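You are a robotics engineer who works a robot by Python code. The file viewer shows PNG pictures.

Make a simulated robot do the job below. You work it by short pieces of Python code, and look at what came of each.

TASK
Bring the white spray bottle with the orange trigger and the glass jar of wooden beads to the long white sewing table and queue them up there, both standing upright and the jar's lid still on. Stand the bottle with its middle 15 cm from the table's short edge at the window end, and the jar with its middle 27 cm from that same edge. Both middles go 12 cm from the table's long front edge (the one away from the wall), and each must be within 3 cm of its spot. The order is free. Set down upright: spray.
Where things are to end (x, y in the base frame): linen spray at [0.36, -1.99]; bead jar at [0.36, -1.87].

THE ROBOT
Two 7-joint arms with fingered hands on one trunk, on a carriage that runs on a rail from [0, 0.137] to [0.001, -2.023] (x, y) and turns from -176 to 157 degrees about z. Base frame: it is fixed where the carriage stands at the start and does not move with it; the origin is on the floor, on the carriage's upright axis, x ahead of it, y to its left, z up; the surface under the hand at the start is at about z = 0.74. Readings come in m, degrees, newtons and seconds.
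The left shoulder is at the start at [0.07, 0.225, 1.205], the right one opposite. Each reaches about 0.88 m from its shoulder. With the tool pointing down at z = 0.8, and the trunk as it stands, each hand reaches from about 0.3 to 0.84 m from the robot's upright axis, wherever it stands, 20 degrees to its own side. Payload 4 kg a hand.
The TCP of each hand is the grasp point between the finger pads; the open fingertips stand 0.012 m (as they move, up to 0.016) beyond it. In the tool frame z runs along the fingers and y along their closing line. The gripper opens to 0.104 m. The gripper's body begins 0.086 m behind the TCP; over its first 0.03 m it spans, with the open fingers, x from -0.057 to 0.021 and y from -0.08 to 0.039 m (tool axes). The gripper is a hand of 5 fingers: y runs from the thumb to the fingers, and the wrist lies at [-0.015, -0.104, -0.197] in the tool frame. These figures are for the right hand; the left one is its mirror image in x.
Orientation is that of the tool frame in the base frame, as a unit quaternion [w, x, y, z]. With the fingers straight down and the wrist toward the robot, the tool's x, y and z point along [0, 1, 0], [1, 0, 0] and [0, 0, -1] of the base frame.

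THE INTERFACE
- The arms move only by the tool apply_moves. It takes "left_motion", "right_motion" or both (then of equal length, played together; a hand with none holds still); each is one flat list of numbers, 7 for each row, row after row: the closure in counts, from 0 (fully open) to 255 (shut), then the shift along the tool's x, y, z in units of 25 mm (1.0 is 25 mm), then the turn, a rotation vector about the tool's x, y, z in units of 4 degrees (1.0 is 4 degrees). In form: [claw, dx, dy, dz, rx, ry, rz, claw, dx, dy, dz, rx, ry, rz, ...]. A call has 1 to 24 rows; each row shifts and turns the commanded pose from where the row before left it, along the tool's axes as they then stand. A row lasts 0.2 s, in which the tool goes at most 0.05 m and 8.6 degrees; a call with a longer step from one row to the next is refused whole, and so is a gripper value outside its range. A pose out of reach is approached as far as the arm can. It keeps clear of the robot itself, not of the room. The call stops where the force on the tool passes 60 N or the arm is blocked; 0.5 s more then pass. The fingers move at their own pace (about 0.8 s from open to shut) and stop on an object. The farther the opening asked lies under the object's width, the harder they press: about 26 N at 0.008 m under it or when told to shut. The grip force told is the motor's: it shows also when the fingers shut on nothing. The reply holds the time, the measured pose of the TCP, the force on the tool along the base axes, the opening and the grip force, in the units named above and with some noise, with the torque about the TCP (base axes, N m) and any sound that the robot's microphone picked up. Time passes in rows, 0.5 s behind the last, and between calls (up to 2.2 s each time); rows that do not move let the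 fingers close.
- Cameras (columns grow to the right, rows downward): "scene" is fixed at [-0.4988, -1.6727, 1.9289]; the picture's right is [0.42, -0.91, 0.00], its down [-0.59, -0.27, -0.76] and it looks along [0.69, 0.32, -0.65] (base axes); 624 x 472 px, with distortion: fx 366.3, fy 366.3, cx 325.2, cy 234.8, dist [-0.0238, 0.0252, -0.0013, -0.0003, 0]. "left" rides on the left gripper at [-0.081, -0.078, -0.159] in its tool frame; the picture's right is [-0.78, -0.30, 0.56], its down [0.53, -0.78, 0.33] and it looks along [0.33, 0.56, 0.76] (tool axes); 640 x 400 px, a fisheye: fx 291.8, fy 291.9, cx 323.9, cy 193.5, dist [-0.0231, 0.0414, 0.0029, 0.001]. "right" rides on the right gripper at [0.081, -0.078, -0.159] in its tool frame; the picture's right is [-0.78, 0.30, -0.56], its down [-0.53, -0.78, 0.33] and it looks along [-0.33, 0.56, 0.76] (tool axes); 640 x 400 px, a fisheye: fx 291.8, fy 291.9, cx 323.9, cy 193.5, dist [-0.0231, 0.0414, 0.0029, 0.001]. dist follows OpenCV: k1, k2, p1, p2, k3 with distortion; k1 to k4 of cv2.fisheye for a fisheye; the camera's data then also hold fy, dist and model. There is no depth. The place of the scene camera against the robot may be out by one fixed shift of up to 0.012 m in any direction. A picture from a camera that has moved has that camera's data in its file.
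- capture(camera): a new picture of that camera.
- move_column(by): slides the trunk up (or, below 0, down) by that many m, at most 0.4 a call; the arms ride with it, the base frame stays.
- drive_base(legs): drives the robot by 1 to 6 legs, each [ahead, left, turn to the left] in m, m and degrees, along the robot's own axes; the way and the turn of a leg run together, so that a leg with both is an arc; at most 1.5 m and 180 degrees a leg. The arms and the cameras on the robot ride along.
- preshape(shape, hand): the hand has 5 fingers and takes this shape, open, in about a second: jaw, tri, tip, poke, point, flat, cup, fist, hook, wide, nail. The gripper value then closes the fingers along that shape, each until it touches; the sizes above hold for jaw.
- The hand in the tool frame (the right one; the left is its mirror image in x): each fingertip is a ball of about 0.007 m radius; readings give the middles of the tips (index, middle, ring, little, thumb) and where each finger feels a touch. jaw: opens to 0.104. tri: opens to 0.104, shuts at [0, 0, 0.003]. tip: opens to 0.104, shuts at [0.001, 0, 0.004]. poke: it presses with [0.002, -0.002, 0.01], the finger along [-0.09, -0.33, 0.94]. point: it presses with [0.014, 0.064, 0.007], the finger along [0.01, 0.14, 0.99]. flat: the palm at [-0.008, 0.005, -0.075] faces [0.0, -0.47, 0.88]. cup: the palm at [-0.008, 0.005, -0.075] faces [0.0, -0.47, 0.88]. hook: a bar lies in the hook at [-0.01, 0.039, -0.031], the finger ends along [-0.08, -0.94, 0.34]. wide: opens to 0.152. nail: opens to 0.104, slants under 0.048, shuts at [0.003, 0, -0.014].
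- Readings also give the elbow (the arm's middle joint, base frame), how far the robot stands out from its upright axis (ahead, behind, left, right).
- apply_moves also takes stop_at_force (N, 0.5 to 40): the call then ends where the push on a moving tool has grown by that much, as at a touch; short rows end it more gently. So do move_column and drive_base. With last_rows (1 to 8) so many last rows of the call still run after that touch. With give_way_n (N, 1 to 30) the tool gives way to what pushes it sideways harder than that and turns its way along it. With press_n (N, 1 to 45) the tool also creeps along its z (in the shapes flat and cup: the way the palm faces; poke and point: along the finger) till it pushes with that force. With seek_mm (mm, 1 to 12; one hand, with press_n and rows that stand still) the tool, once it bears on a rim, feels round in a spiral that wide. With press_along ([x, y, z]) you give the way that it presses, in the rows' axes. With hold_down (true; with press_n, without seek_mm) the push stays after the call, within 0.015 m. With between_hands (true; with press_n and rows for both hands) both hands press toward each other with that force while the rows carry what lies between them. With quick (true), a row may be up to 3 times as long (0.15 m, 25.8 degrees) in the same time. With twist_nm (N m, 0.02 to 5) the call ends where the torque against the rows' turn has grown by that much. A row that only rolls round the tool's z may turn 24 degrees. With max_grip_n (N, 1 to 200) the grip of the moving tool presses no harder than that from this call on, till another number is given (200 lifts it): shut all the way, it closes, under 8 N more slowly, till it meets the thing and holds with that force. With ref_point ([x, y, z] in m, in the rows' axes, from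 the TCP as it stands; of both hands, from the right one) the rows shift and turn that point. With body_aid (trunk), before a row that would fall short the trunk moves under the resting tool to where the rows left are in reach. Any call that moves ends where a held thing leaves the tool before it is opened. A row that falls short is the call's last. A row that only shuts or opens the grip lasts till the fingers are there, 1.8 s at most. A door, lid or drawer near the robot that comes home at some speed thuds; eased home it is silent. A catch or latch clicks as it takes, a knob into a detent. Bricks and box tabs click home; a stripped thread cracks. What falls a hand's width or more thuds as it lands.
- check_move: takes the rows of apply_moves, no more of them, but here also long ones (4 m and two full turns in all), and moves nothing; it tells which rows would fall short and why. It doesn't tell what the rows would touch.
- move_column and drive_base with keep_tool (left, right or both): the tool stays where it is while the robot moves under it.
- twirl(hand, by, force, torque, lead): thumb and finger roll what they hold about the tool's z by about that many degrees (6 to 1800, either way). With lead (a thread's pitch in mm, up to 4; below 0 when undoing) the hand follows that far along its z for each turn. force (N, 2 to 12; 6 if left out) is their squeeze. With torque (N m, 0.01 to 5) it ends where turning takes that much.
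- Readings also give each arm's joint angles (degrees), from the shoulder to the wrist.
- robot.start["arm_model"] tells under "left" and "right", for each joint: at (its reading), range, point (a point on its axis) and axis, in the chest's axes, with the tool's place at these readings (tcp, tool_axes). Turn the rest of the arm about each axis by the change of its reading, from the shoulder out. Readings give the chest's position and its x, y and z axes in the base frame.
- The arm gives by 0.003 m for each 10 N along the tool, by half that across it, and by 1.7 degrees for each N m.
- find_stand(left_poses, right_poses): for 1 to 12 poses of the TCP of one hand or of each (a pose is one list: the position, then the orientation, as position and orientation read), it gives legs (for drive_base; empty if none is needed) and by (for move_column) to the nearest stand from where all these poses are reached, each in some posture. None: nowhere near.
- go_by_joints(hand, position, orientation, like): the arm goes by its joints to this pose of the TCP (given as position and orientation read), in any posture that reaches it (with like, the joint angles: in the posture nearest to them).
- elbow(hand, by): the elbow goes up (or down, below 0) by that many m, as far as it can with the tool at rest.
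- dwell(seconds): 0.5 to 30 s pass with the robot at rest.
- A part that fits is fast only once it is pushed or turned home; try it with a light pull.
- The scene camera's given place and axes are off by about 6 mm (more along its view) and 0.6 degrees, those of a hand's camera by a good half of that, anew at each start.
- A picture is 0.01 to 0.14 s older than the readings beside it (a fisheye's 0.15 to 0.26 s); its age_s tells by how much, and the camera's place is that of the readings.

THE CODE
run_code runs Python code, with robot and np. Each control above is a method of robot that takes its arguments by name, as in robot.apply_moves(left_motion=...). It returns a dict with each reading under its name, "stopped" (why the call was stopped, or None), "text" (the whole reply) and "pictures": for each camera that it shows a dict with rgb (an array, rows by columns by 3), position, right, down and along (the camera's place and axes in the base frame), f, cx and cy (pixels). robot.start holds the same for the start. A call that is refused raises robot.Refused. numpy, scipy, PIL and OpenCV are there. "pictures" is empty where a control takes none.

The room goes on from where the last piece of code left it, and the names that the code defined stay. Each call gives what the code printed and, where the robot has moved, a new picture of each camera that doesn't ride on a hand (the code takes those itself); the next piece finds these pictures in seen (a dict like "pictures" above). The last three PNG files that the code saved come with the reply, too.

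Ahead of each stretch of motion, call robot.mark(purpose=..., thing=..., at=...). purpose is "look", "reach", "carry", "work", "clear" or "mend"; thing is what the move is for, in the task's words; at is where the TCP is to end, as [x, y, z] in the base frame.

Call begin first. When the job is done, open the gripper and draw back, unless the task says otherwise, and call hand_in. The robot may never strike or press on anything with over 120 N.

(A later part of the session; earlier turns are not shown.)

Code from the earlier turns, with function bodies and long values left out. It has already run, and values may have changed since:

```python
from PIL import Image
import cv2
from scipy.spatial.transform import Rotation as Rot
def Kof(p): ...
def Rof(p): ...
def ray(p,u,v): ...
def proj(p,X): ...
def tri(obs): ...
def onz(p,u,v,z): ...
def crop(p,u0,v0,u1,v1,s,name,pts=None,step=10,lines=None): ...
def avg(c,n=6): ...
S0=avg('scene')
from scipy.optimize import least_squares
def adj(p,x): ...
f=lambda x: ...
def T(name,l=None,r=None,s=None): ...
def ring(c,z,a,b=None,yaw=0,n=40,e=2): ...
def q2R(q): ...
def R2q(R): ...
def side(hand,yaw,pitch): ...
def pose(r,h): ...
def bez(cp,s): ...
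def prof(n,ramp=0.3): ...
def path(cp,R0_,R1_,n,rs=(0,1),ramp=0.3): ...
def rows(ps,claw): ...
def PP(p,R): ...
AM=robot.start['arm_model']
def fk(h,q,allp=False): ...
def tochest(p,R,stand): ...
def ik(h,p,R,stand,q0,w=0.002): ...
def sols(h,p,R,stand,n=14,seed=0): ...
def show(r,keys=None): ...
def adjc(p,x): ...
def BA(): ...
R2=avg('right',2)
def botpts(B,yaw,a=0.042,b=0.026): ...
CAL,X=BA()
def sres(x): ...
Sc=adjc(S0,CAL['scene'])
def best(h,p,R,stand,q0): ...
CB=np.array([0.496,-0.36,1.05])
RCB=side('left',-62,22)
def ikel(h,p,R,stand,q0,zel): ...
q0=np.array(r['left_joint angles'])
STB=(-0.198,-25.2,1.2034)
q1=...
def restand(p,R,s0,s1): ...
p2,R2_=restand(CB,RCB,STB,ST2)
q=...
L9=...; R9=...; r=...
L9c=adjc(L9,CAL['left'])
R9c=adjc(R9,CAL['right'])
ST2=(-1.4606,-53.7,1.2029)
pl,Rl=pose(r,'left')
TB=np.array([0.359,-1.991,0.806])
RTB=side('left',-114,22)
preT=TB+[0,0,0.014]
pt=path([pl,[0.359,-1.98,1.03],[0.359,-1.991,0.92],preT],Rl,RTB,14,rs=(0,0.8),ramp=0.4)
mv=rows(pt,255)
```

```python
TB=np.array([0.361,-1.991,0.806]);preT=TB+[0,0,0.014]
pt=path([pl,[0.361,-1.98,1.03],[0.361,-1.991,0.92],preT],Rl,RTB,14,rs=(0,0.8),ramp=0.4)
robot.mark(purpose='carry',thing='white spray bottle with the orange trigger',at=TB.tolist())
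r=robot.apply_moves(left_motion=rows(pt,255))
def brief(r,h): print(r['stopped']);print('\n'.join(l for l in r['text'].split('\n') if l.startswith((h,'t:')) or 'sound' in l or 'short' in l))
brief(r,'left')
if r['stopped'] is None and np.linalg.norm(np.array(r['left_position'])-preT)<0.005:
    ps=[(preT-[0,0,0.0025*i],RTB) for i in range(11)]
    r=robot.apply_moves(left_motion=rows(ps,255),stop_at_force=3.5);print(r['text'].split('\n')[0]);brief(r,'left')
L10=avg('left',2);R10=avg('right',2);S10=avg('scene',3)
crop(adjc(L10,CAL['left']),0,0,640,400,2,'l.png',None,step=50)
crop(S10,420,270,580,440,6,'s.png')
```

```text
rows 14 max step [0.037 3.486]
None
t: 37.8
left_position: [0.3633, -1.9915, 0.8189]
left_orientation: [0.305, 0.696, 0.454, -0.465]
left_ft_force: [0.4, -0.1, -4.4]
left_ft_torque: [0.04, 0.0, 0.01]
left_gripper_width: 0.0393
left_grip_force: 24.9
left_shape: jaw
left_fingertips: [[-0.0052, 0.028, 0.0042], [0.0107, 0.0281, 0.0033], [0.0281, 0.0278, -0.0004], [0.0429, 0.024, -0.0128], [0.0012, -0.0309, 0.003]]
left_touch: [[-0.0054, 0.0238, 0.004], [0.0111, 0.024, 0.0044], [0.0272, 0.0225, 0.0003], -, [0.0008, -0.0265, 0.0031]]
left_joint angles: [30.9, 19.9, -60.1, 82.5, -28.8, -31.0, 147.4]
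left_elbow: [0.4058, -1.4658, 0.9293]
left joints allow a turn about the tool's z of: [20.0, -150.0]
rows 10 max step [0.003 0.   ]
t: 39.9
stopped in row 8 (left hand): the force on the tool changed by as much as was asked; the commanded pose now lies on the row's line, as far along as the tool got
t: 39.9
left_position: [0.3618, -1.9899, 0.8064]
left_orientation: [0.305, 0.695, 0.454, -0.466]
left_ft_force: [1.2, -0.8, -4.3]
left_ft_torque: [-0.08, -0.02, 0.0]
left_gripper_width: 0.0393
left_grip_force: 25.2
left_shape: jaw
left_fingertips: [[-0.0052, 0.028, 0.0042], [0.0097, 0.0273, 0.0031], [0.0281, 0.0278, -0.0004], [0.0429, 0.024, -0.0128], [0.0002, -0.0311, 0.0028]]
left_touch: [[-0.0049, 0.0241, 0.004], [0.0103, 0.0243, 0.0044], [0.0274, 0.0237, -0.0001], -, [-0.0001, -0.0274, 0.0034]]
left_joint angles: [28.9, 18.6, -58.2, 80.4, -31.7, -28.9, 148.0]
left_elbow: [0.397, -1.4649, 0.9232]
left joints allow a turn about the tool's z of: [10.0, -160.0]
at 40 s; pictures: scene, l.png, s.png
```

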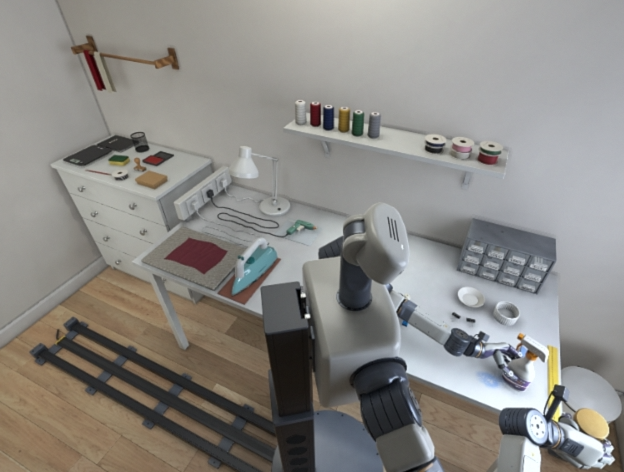

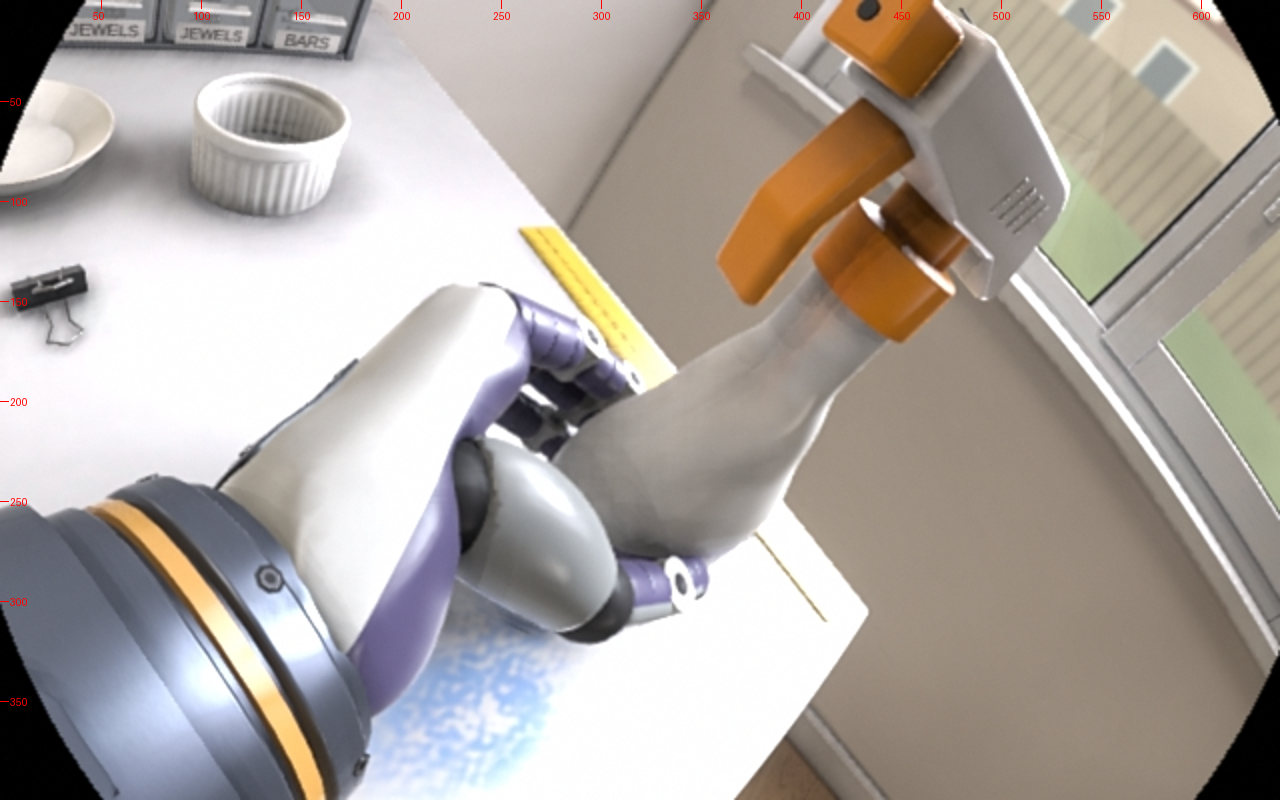

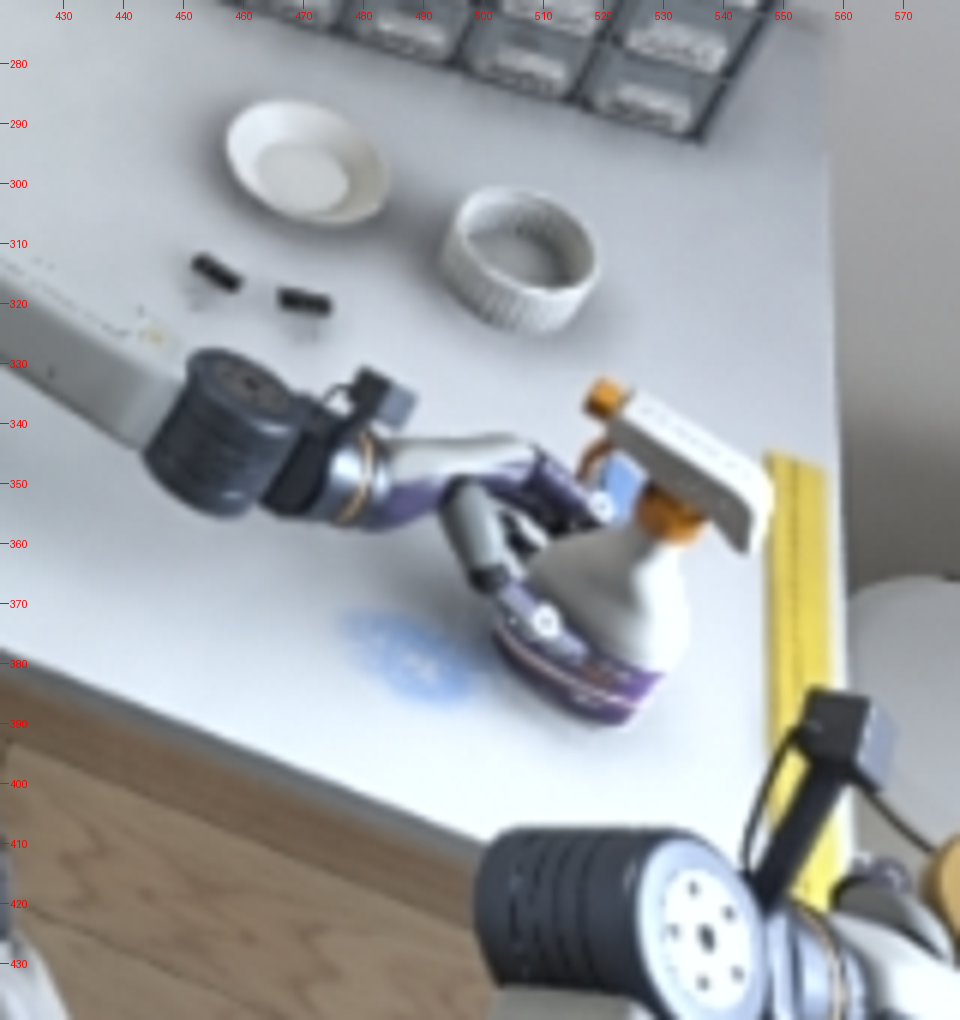

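```python
d=RTB.inv().apply([0,0,-0.0015])/0.025
r=robot.apply_moves(left_motion=[255,*d.tolist(),0,0,0]+[255,0,0,0,0,0,0]*2);brief(r,'left')
pl,Rl=pose(r,'left');zT=RTB.as_matrix()[:,2]
OUT=np.array([0.56,-1.66,1.03]);ROUT=side('left',-85,22)
pw=path([pl,pl-0.20*zT,[0.50,-1.74,0.98],OUT],RTB,ROUT,14,rs=(0.35,1),ramp=0.35)
mvw=rows(pw,0)
print(robot.check_move(left_motion=mvw)['text'])
q=np.array(r['left_joint angles'])
for p,R in pw[::2]:
    q,e,el,wr=ik('left',p,R,ST2,q);print(p.round(2),q.round(),round(e,4),el.round(2),wr.round(2))
```

```text
None
t: 40.6
left_position: [0.3618, -1.9904, 0.8062]
left_orientation: [0.306, 0.696, 0.454, -0.466]
left_ft_force: [0.4, -0.7, -1.5]
left_mean force: [0.06, 0.2, -1.78]
left_ft_torque: [0.01, -0.07, -0.02]
left_gripper_width: 0.0393
left_grip_force: 25.1
left_shape: jaw
left_fingertips: [[-0.0052, 0.028, 0.0042], [0.0097, 0.0273, 0.0031], [0.0281, 0.0278, -0.0004], [0.0429, 0.024, -0.0128], [0.0002, -0.0311, 0.0028]]
left_touch: [[-0.0056, 0.0237, 0.0039], [0.0101, 0.0242, 0.0044], [0.0278, 0.023, -0.0008], -, [-0.0007, -0.0265, 0.0029]]
left_joint angles: [28.9, 18.4, -58.1, 80.1, -32.0, -28.6, 148.1]
left_elbow: [0.3965, -1.464, 0.9219]
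left joints allow a turn about the tool's z of: [10.0, -160.0]
rows 14 max step [0.049 4.902]
every row is in reach
left fingertips at the last pose, as now bent (base frame): [[0.587, -1.663, 1.032], [0.587, -1.656, 1.019], [0.586, -1.647, 1.003], [0.581, -1.631, 0.994], [0.528, -1.665, 1.028]]
[ 0.36 -1.99  0.81] [ 29.  19. -58.  80. -32. -28. 148.] 0.0 [ 0.4  -1.46  0.92] [ 0.34 -1.78  0.87]
[ 0.37 -1.97  0.81] [ 28.  22. -58.  85. -30. -29. 147.] 0.0 [ 0.41 -1.45  0.93] [ 0.35 -1.76  0.87]
[ 0.39 -1.92  0.84] [ 27.  32. -58.  96. -25. -32. 147.] 0.0 [ 0.44 -1.4   0.94] [ 0.37 -1.71  0.9 ]
[ 0.43 -1.85  0.88] [ 23.  47. -55. 111. -20. -34. 149.] 0.0 [ 0.48 -1.33  0.98] [ 0.41 -1.64  0.94]
[ 0.47 -1.78  0.94] [ 17.  61. -49. 125. -19. -45. 155.] 0.0 [ 0.49 -1.27  1.04] [ 0.41 -1.57  1.  ]
[ 0.52 -1.72  0.99] [ 14.  76. -44. 135. -16. -54. 166.] 0.0 [ 0.51 -1.22  1.12] [ 0.42 -1.52  1.05]
[ 0.55 -1.67  1.02] [-19.  85.  -8. 139. -13. -56. 172.] 0.0003 [ 0.5  -1.19  1.17] [ 0.44 -1.49  1.08]
[ 0.56 -1.66  1.03] [-35.  76.  13. 140.  -7. -54. 161.] 0.0001 [ 0.47 -1.17  1.13] [ 0.44 -1.48  1.09]
at 41 s; pictures: scene
```

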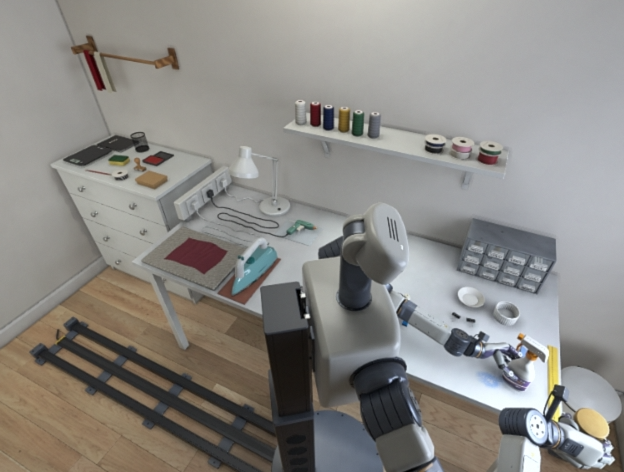

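```python
OUT=np.array([0.60,-1.72,1.0]);ROUT=side('left',-88,22)
pw=path([pl,pl-0.14*zT,pl-0.22*zT,OUT],RTB,ROUT,15,rs=(0.35,1),ramp=0.35)
print([ (RTB.inv().apply(p-pl)).round(3).tolist() for p,R in pw[:8]])
mvw=[20,0,0,0,0,0,0]+rows(pw,20)
c=robot.check_move(left_motion=mvw)['text'];print(c)
if 'short' not in c:
    robot.mark(purpose='clear',thing='white spray bottle with the orange trigger',at=OUT.tolist())
    r=robot.apply_moves(left_motion=mvw);brief(r,'left')
    L11=avg('left',3);R11=avg('right',2);S11=avg('scene',3)
    TBx=(0.361,-1.991)
    bp=np.vstack([ring(TBx,0.741,0.042,0.025,-114),ring(TBx,0.812,0.044,0.026,-114),ring(TBx,0.902,0.016),ring(TBx,0.918,0.016),ring((0.361,-1.87),0.74,0.03)])
    crop(adjc(L11,CAL['left']),0,0,640,400,2,'l.png',bp,step=50)
    crop(adjc(R11,CAL['right']),0,0,640,400,2,'r.png',bp,step=50)
    crop(S11,420,270,580,440,6,'s.png')
```

```text
[[0.0, 0.0, 0.0], [-0.0, 0.0, -0.004], [-0.0, 0.0, -0.016], [-0.0, 0.0, -0.037], [-0.0, 0.0, -0.065], [-0.001, 0.002, -0.102], [-0.003, 0.006, -0.145], [-0.007, 0.014, -0.187]]
rows 15 max step [0.043 4.098]
every row is in reach
left fingertips at the last pose, as now bent (base frame): [[0.628, -1.724, 1.002], [0.627, -1.718, 0.989], [0.627, -1.708, 0.973], [0.622, -1.692, 0.964], [0.568, -1.724, 0.998]]
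None
t: 45.6
left_position: [0.5982, -1.7183, 0.9993]
left_orientation: [0.402, 0.576, 0.597, -0.388]
left_ft_force: [-0.2, 0.3, 0.4]
left_ft_torque: [0.0, 0.02, 0.0]
left_gripper_width: 0.0952
left_grip_force: 0.0
left_shape: jaw
left_fingertips: [[-0.0058, 0.0548, 0.0043], [0.0109, 0.0553, 0.0042], [0.0275, 0.0554, 0.0002], [0.044, 0.053, -0.0167], [-0.0004, -0.0558, 0.0024]]
left_joint angles: [1.2, 69.3, -19.3, 125.7, -4.4, -46.6, 151.5]
left_elbow: [0.4906, -1.215, 1.0796]
left joints allow a turn about the tool's z of: [50.0, -110.0]
at 46 s; pictures: scene, l.png, r.png, s.png
```

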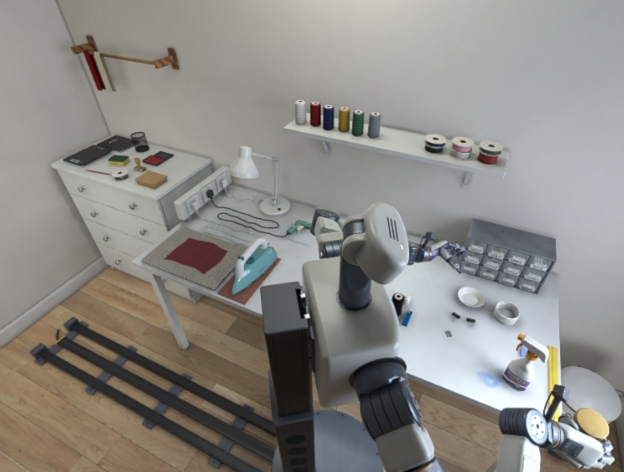

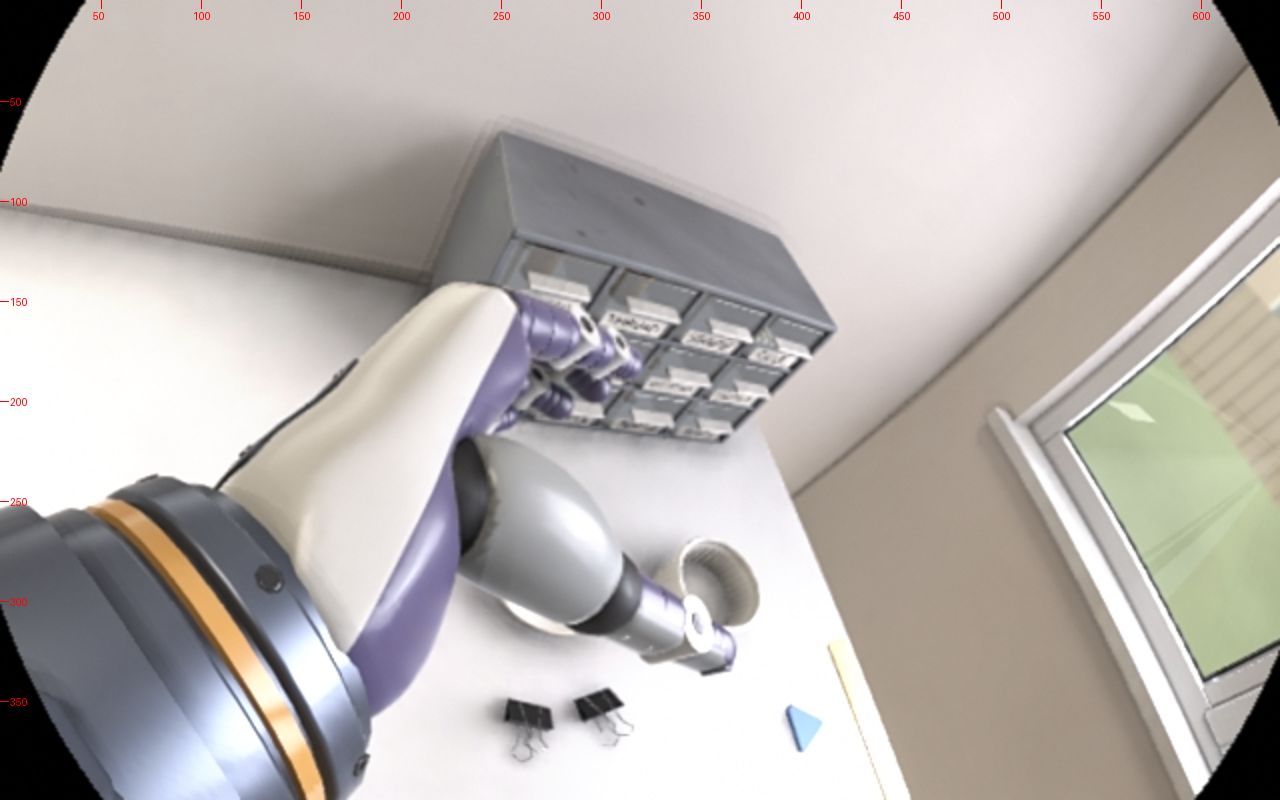

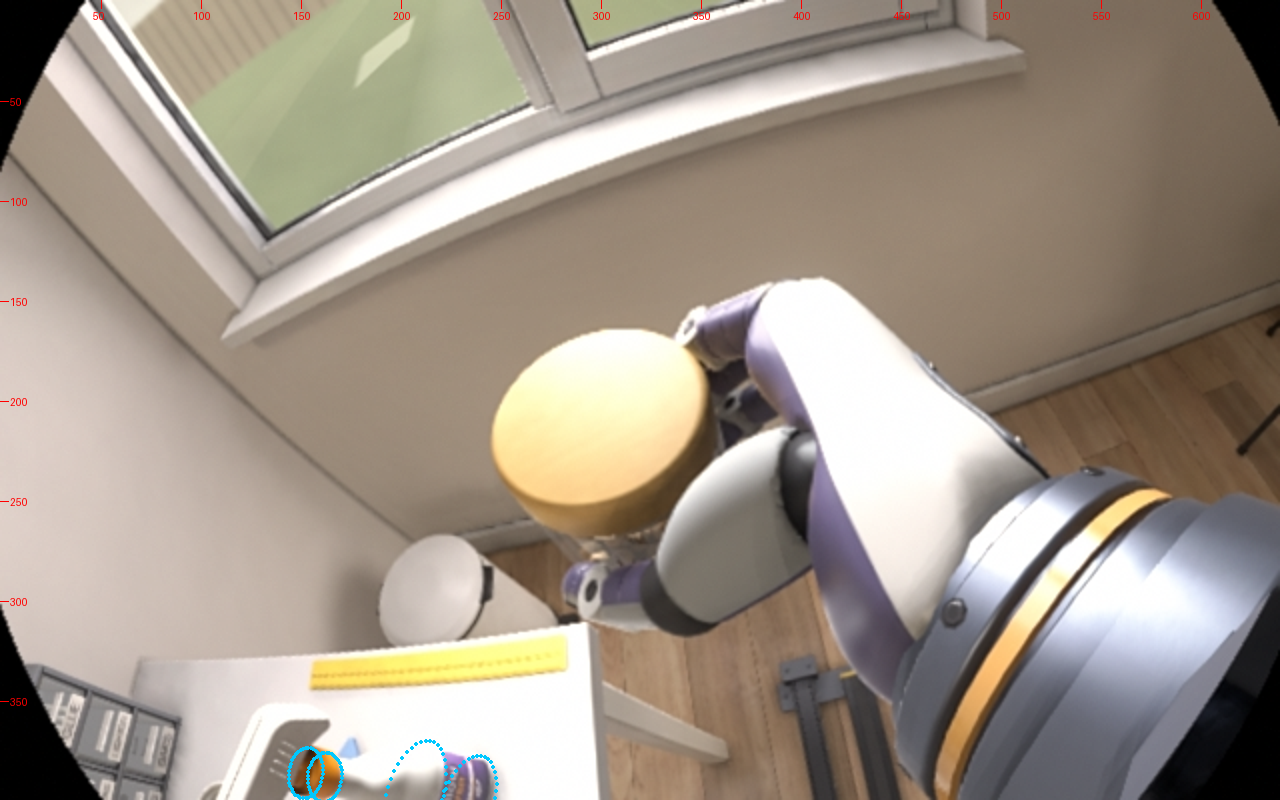

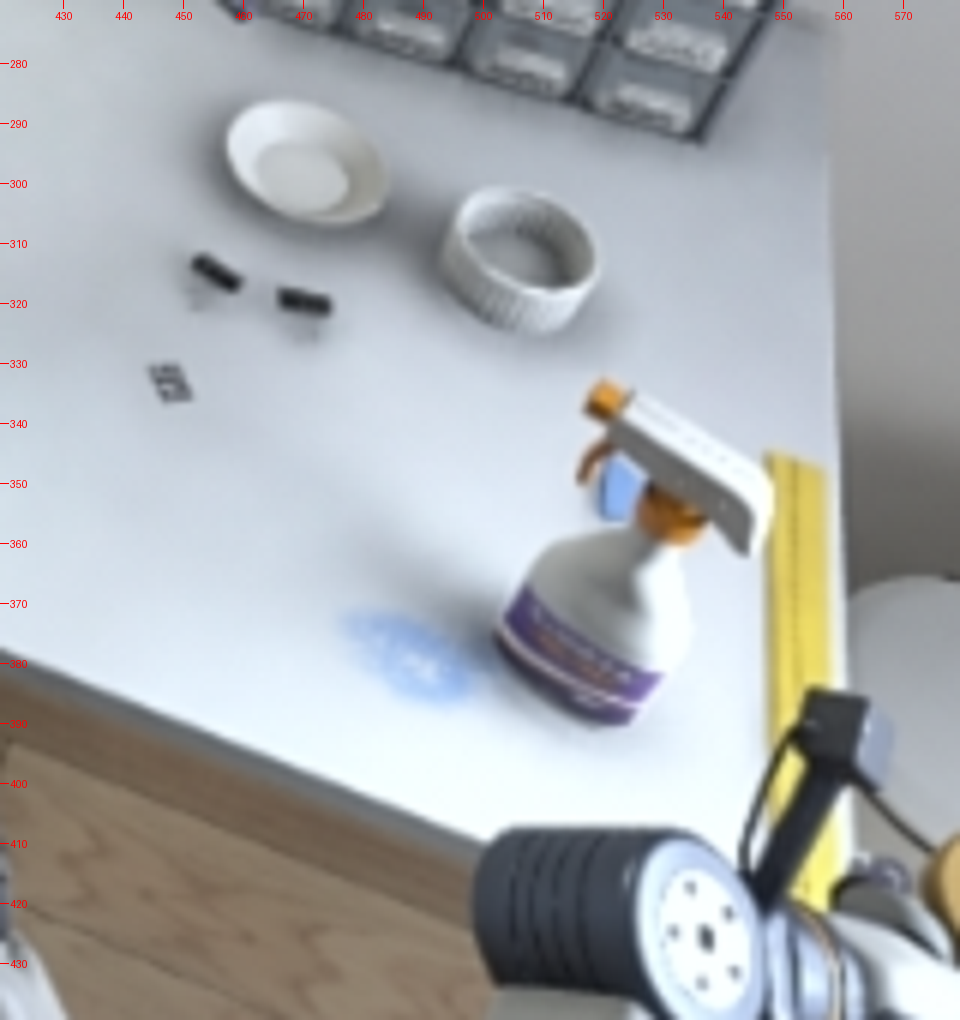

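```python
def lidedge(p):
    im=p['rgb'].astype(float);sat=(im[...,0]-im[...,2])/(im[...,0]+1)
    m=(sat>0.33).astype(np.uint8);m[:150]=0;m[270:]=0;m[:,:235]=0;m[:,365:]=0
    n,lab,stt,_=cv2.connectedComponentsWithStats(m);m=(lab==1+np.argmax(stt[1:,4])).astype(np.uint8)
    c=max(cv2.findContours(m,cv2.RETR_EXTERNAL,cv2.CHAIN_APPROX_NONE)[0],key=len)[:,0].astype(float)
    return c,m
c2,m2=lidedge(R2);c11,m11=lidedge(R11)
for c in (c2,c11): print(c.min(0),c.max(0))
a=np.hstack([R2['rgb'][140:320,220:400],R11['rgb'][140:320,220:400]]);Image.fromarray(a).resize((1440,720),Image.BICUBIC).save('d.png')
pr,Rr=pose(r,'right')
TJ=np.array([0.361,-1.869,0.788]);RTJ=side('right',-12,35);preTJ=TJ+[0,0,0.014]
pj=path([pr,[0.18,-1.87,1.02],[0.35,-1.85,0.91],preTJ],Rr,RTJ,17,rs=(0,0.8),ramp=0.35)
mvj=rows(pj,255)
print(robot.check_move(right_motion=mvj+rows([(preTJ,RTJ),(TJ-[0,0,0.01],RTJ)],255))['text'])
bcl=np.vstack([ring(TBx,z,0.045,0.027,-114) for z in np.arange(0.74,0.84,0.01)]+[ring(TBx,z,0.03,0.02,-114) for z in np.arange(0.84,0.89,0.01)]+[ring((TBx[0]+.003,TBx[1]+.007),z,0.052,0.015,-114) for z in np.arange(0.89,0.965,0.01)])
hp=np.array([[x,y,z] for x in (-0.058,-0.03,0,0.024) for y,z in ((0.045,0.01),(0.052,-0.02),(0.05,-0.05),(0.04,-0.086))])
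q=np.array(r['right_joint angles'])
for p,R in pj[::2]+[(TJ,RTJ)]:
    pts_=np.vstack([R.apply(hp)+p,ring(p,p[2]-0.048,0.03),ring(p,p[2]+0.042,0.032)])
    q,e,el,wr=ik('right',p,R,ST2,q)
    print(p.round(3),'clear',np.linalg.norm(pts_[:,None]-bcl[None],axis=2).min().round(3),q.round(),el.round(2),wr.round(2))
```

```text
[242. 163.] [360. 269.]
[245. 171.] [357. 269.]
rows 17 max step [0.041 1.347]
rows 1 max step [0.024 0.   ]
every row is in reach
right fingertips at the last pose, as now bent (base frame): [[0.36, -1.904, 0.78], [0.35, -1.904, 0.766], [0.338, -1.898, 0.755], [0.321, -1.892, 0.75], [0.371, -1.832, 0.776]]
[ 0.106 -2.076  1.021] clear 0.209 [ 27.  61. -35. 132.  10. -77. 135.] [-0.32 -1.9   1.06] [-0.01 -1.91  1.12]
[ 0.111 -2.064  1.021] clear 0.202 [ 27.  60. -36. 134.   9. -79. 135.] [-0.32 -1.9   1.05] [-0.   -1.9   1.12]
[ 0.128 -2.026  1.018] clear 0.182 [ 27.  56. -39. 138.   5. -85. 134.] [-0.3  -1.9   1.03] [ 0.01 -1.87  1.12]
[ 0.163 -1.969  1.007] clear 0.151 [ 29.  46. -47. 141.  -4. -93. 133.] [-0.25 -1.89  0.99] [ 0.04 -1.81  1.11]
[ 0.217 -1.914  0.979] clear 0.118 [ 30.  33. -58. 137. -15. -97. 132.] [-0.19 -1.88  0.95] [ 0.09 -1.76  1.08]
[ 0.276 -1.879  0.936] clear 0.08 [ 29.  24. -65. 126. -22. -94. 134.] [-0.14 -1.85  0.93] [ 0.14 -1.74  1.04]
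[ 0.328 -1.864  0.88 ] clear 0.044 [ 29.  18. -69. 113. -26. -85. 138.] [-0.11 -1.84  0.92] [ 0.18 -1.73  0.98]
[ 0.354 -1.865  0.832] clear 0.039 [ 28.  14. -71. 102. -29. -79. 143.] [-0.1  -1.82  0.91] [ 0.21 -1.73  0.93]
[ 0.361 -1.868  0.805] clear 0.032 [ 28.  13. -72.  96. -30. -75. 146.] [-0.09 -1.82  0.91] [ 0.22 -1.73  0.91]
[ 0.361 -1.869  0.788] clear 0.031 [ 27.  13. -73.  93. -32. -73. 148.] [-0.09 -1.81  0.91] [ 0.22 -1.73  0.89]
at 46 s; pictures: scene, d.png
```

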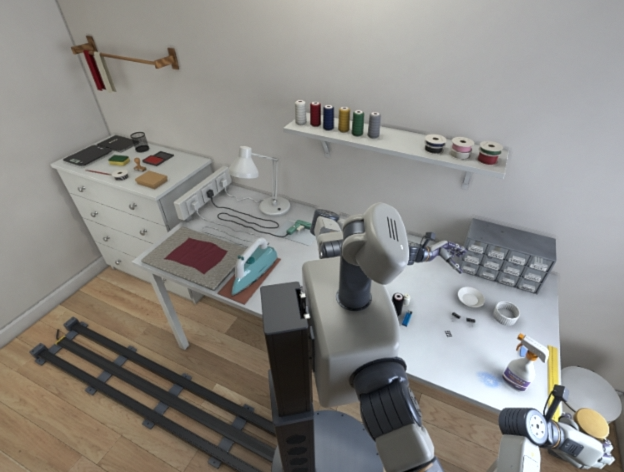

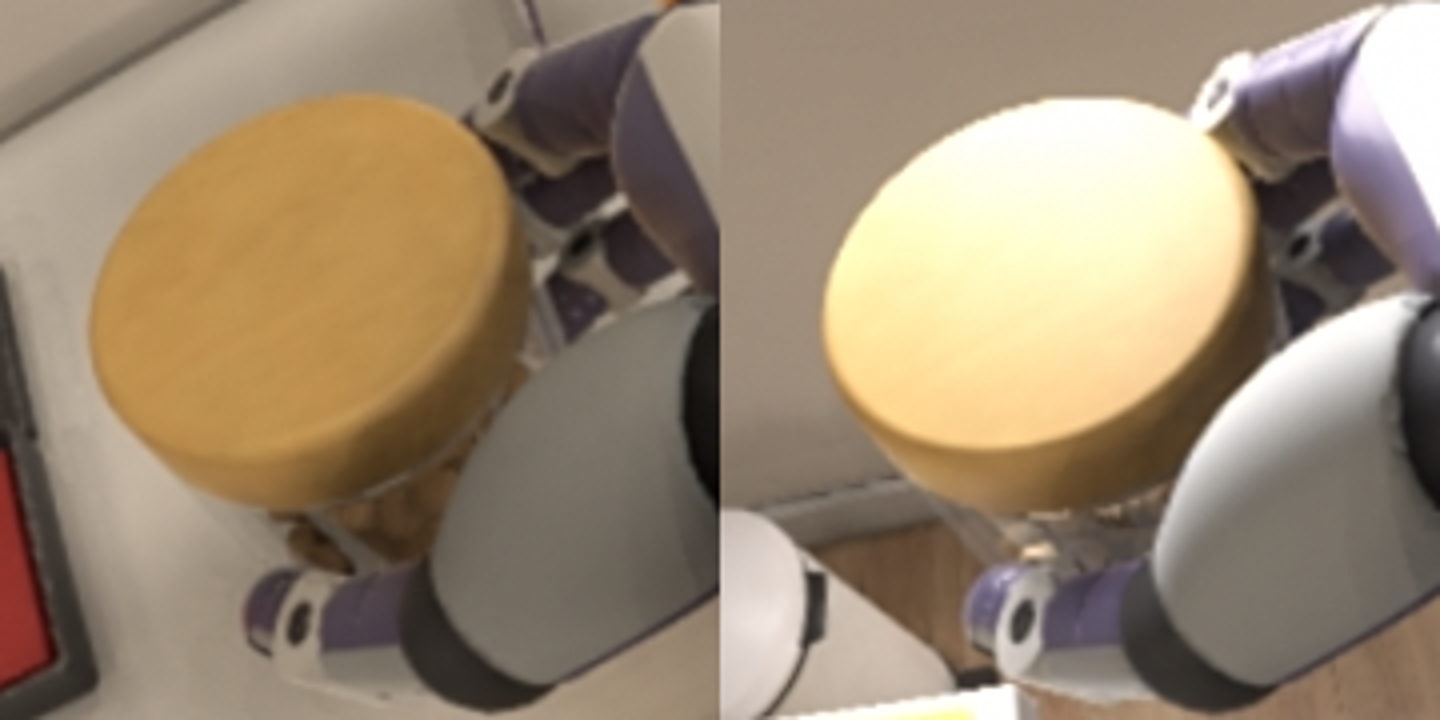

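```python
robot.mark(purpose='carry',thing='glass jar of wooden beads',at=TJ.tolist())
preTJ=TJ+[0,0,0.011]
pj=path([pr,[0.18,-1.87,1.02],[0.35,-1.85,0.91],preTJ],Rr,RTJ,17,rs=(0,0.8),ramp=0.35)
r=robot.apply_moves(right_motion=rows(pj,255));brief(r,'right')
if r['stopped'] is None and np.linalg.norm(np.array(r['right_position'])-preTJ)<0.006:
    ps=[(preTJ-[0,0,0.002*i],RTJ) for i in range(12)]
    dn=RTJ.inv().apply([0,0,-0.001])/0.025
    r=robot.apply_moves(right_motion=rows(ps,255),stop_at_force=3);brief(r,'right')
R12=avg('right',2);S12=avg('scene',3)
crop(adjc(R12,CAL['right']),0,0,640,400,2,'r.png',None,step=50)
crop(S12,420,270,580,440,6,'s.png')
```

```text
rows 17 max step [0.041 1.347]
None
t: 49.3
right_position: [0.3601, -1.8694, 0.7982]
right_orientation: [0.046, 0.883, -0.094, 0.458]
right_ft_force: [-1.1, 0.5, -2.7]
right_ft_torque: [-0.01, 0.02, 0.01]
right_gripper_width: 0.0548
right_grip_force: 19.9
right_shape: jaw
right_fingertips: [[0.0063, 0.0335, 0.0048], [-0.0113, 0.0361, 0.004], [-0.0276, 0.0329, 0.0006], [-0.0416, 0.0307, -0.0125], [0.0003, -0.0377, 0.0026]]
right_touch: [[0.0048, 0.0306, 0.0034], [-0.0107, 0.0308, 0.0053], [-0.0259, 0.0288, 0.0019], -, [0.0011, -0.0337, 0.0026]]
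right_joint angles: [27.2, 13.6, -71.7, 95.5, -30.7, -74.2, 146.7]
right_elbow: [-0.0967, -1.8159, 0.9086]
right joints allow a turn about the tool's z of: [90.0, -220.0]
rows 11 max step [0.002 0.   ]
stopped in row 6 (right hand): the force on the tool changed by as much as was asked; the commanded pose now lies on the row's line, as far along as the tool got
t: 51.1
right_position: [0.359, -1.8692, 0.7916]
right_orientation: [0.046, 0.883, -0.094, 0.457]
right_ft_force: [-0.1, -0.1, -1.8]
right_ft_torque: [0.04, 0.04, -0.01]
right_gripper_width: 0.055
right_grip_force: 20.0
right_shape: jaw
right_fingertips: [[0.0063, 0.0335, 0.0048], [-0.0106, 0.0351, 0.0041], [-0.0277, 0.0328, 0.0], [-0.0416, 0.0307, -0.0125], [0.001, -0.038, 0.003]]
right_touch: [[0.0051, 0.03, 0.0034], [-0.0103, 0.0308, 0.005], [-0.0264, 0.0298, 0.0023], -, [0.0007, -0.0324, 0.0021]]
right_joint angles: [26.7, 13.3, -71.6, 94.3, -31.3, -73.3, 147.2]
right_elbow: [-0.0932, -1.8124, 0.905]
right joints allow a turn about the tool's z of: [90.0, -220.0]
at 51 s; pictures: scene, r.png, s.png
```

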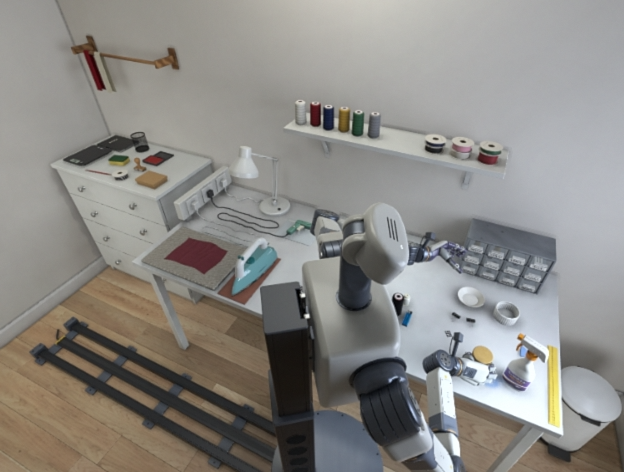

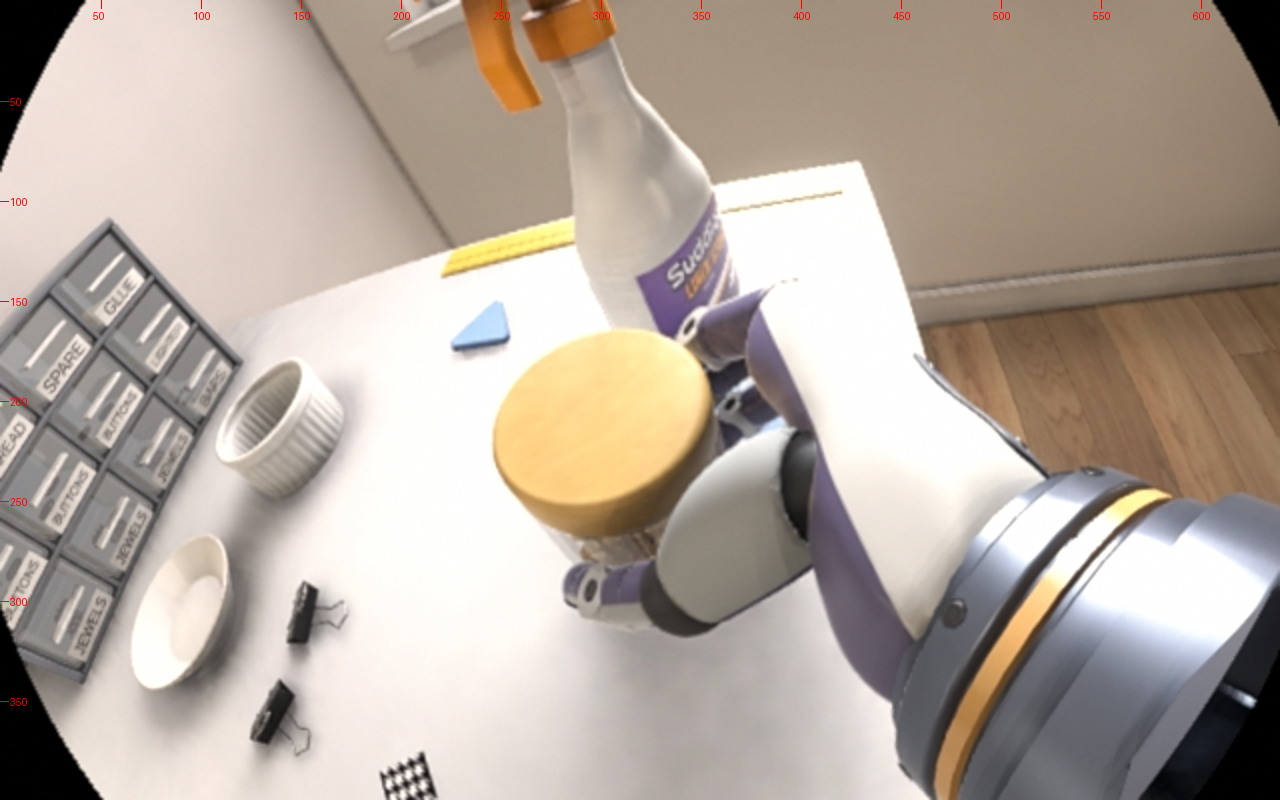

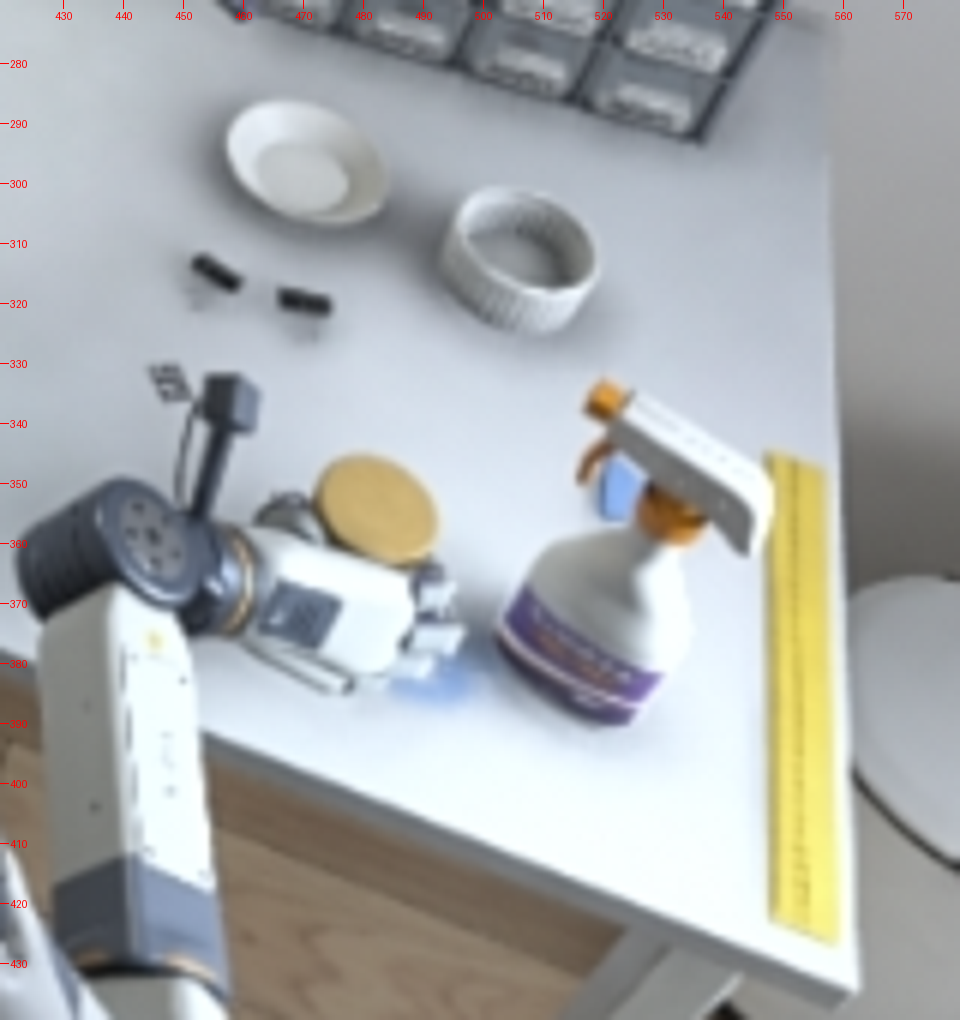

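```python
d=RTJ.inv().apply([0,0,-0.0015])/0.025
r=robot.apply_moves(right_motion=[255,*d.tolist(),0,0,0]+[255,0,0,0,0,0,0]*2);brief(r,'right')
pr,Rr=pose(r,'right');zT=RTJ.as_matrix()[:,2]
OUTR=np.array([0.17,-1.90,0.97])
pw=path([pr,pr-0.10*zT,pr-0.18*zT,OUTR],RTJ,RTJ,12,ramp=0.4)
print([ (RTJ.inv().apply(p-pr)).round(3).tolist() for p,R in pw[:8]])
mvw=[52,0,0,0,0,0,0]+rows(pw,[52]*7+[40,30,20,20,20])
c=robot.check_move(right_motion=mvw)['text'];print(c)
if 'short' not in c and r['right_mean force'][2]>-1.3:
    robot.mark(purpose='clear',thing='glass jar of wooden beads',at=OUTR.tolist())
    r=robot.apply_moves(right_motion=mvw);brief(r,'right')
    R13=avg('right',3);S13=avg('scene',4);L13=avg('left',2)
    crop(adjc(R13,CAL['right']),0,0,640,400,2,'r.png',None,step=50)
    crop(S13,440,310,580,440,7,'s.png')
```

```text
None
t: 51.7
right_position: [0.3592, -1.8693, 0.7911]
right_orientation: [0.046, 0.883, -0.094, 0.458]
right_ft_force: [0.6, 0.3, 1.2]
right_mean force: [0.38, 0.47, 0.55]
right_ft_torque: [-0.06, 0.04, 0.02]
right_gripper_width: 0.055
right_grip_force: 20.6
right_shape: jaw
right_fingertips: [[0.0063, 0.0335, 0.0048], [-0.0106, 0.0351, 0.0041], [-0.0277, 0.0328, 0.0], [-0.0416, 0.0307, -0.0125], [0.001, -0.038, 0.003]]
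right_touch: [[0.0057, 0.0306, 0.0034], [-0.0101, 0.031, 0.0053], [-0.0256, 0.0292, 0.0021], -, [0.0003, -0.0327, 0.0014]]
right_joint angles: [26.7, 13.2, -71.6, 94.1, -31.5, -73.2, 147.3]
right_elbow: [-0.0932, -1.8124, 0.905]
right joints allow a turn about the tool's z of: [90.0, -220.0]
[[0.0, 0.0, 0.0], [0.0, 0.0, -0.004], [0.0, 0.0, -0.016], [0.0, 0.0, -0.036], [0.0, 0.001, -0.063], [0.002, 0.003, -0.099], [0.005, 0.009, -0.136], [0.012, 0.019, -0.172]]
rows 12 max step [0.038 0.   ]
every row is in reach
right fingertips at the last pose, as now bent (base frame): [[0.171, -1.934, 0.971], [0.161, -1.933, 0.957], [0.149, -1.929, 0.946], [0.132, -1.923, 0.941], [0.182, -1.863, 0.968]]
None
t: 56.2
right_position: [0.1755, -1.8973, 0.9667]
right_orientation: [0.049, 0.882, -0.092, 0.46]
right_ft_force: [1.2, -0.2, 0.3]
right_ft_torque: [-0.03, 0.02, -0.05]
right_gripper_width: 0.0963
right_grip_force: 0.2
right_shape: jaw
right_fingertips: [[0.006, 0.0527, 0.0048], [-0.0103, 0.0549, 0.0032], [-0.0277, 0.0559, 0.0001], [-0.0426, 0.0554, -0.0182], [0.0, -0.0554, 0.0024]]
right_joint angles: [24.5, 44.7, -59.2, 143.8, -14.7, -89.7, 135.6]
right_elbow: [-0.2568, -1.8749, 0.9784]
right hand out of reach, approached as far as the arm can: row 13 (row 13: joint 4 at its end (1 is at the shoulder); short by 0.005 m and 0.0 degrees)
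right joints allow a turn about the tool's z of: [50.0, -170.0]
at 56 s; pictures: scene, r.png, s.png
```

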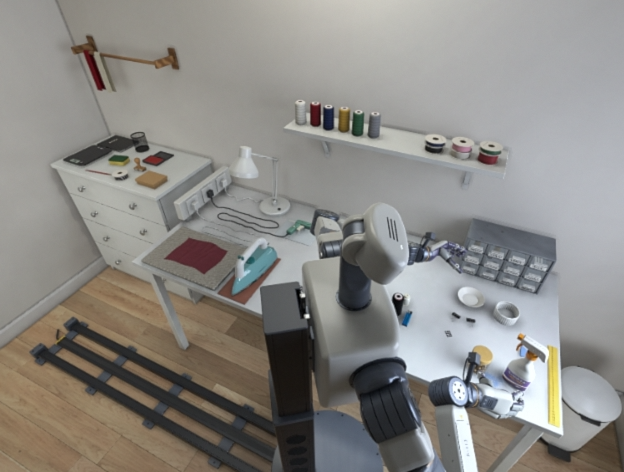

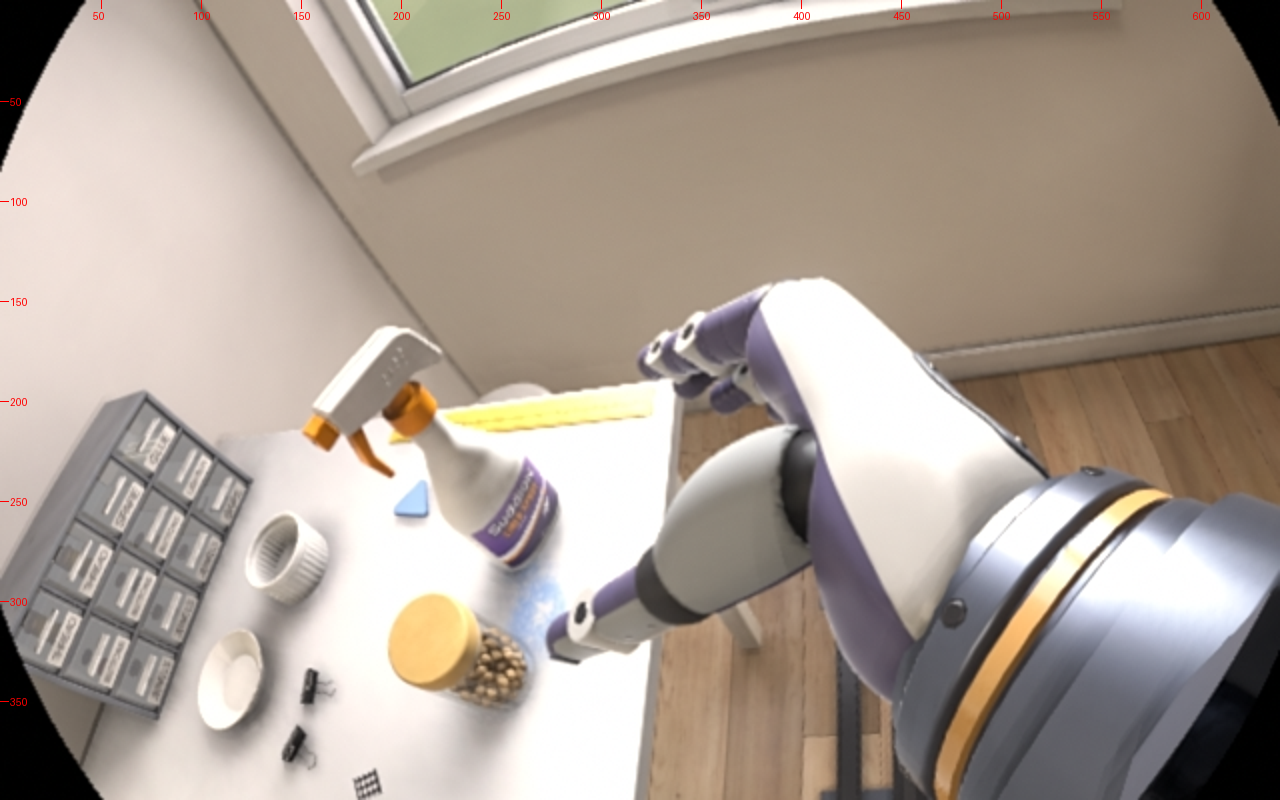

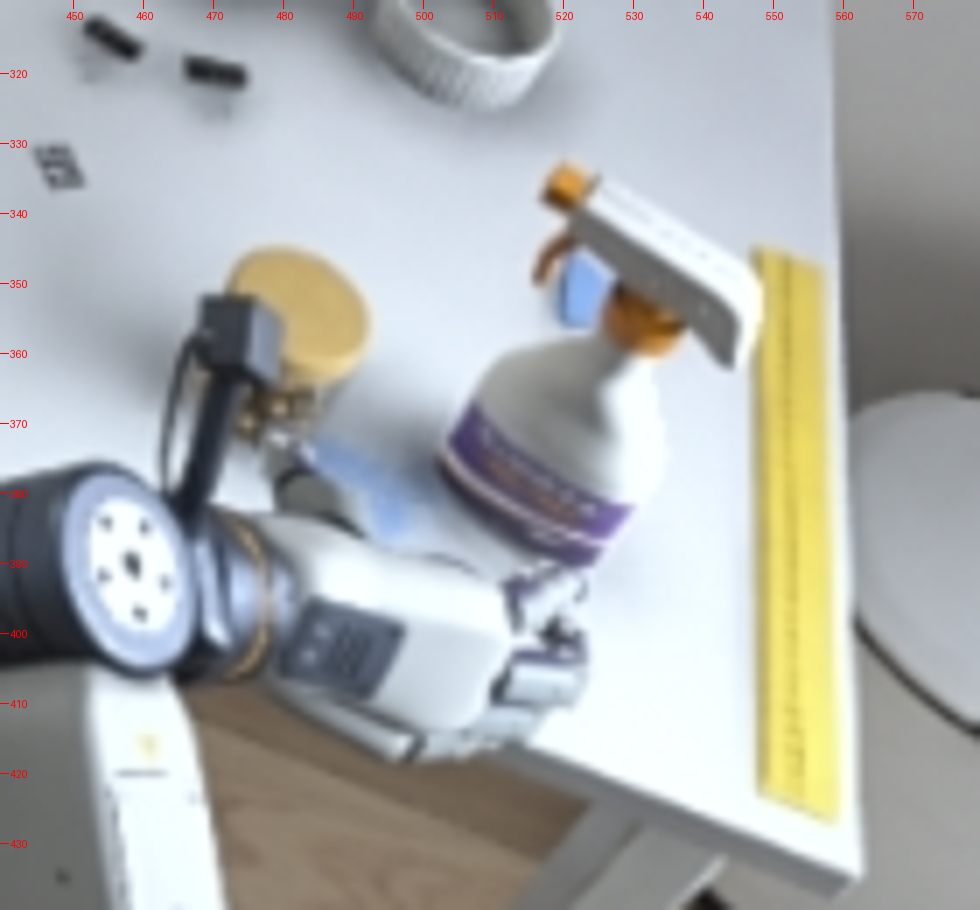

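```python
R13c=adjc(R13,CAL['right']);S13c=adjc(S13,CAL['scene'])
for nm,p,lid,col,cor in (('right',R13c,(215,319.5),(205.5,204.5),(336,189)),('scene',S13c,(482,354),(531,354.5),(562.3,434.3))):
    c=onz(p,*cor,0.742);j=onz(p,*lid,0.833);b=onz(p,*col,0.911)
    print(nm,'corner',c,'jar',j,'from front/end',(j-c)[:2].round(3),'bottle',b,'from front/end',(b-c)[:2].round(3))
ov=np.vstack([ring((0.361,-1.87),0.742,0.03),ring((0.361,-1.87),0.833,0.032),bp[:160]])
crop(R13c,130,140,370,380,4,'r.png',ov,step=20)
dd=np.abs(S13['rgb'].astype(float)-S0['rgb']).mean(2)
Image.fromarray(np.hstack([S13['rgb'],np.repeat(np.clip(dd*5,0,255).astype(np.uint8)[...,None],3,2)])).save('d.png')
```

```text
right corner [ 0.2474 -2.1454  0.742 ] jar [ 0.3598 -1.8677  0.833 ] from front/end [0.112 0.278] bottle [ 0.3633 -1.9973  0.911 ] from front/end [0.116 0.148]
scene corner [ 0.2218 -2.1422  0.742 ] jar [ 0.3386 -1.8694  0.833 ] from front/end [0.117 0.273] bottle [ 0.3407 -1.9955  0.911 ] from front/end [0.119 0.147]
at 56 s; pictures: r.png, d.png
```

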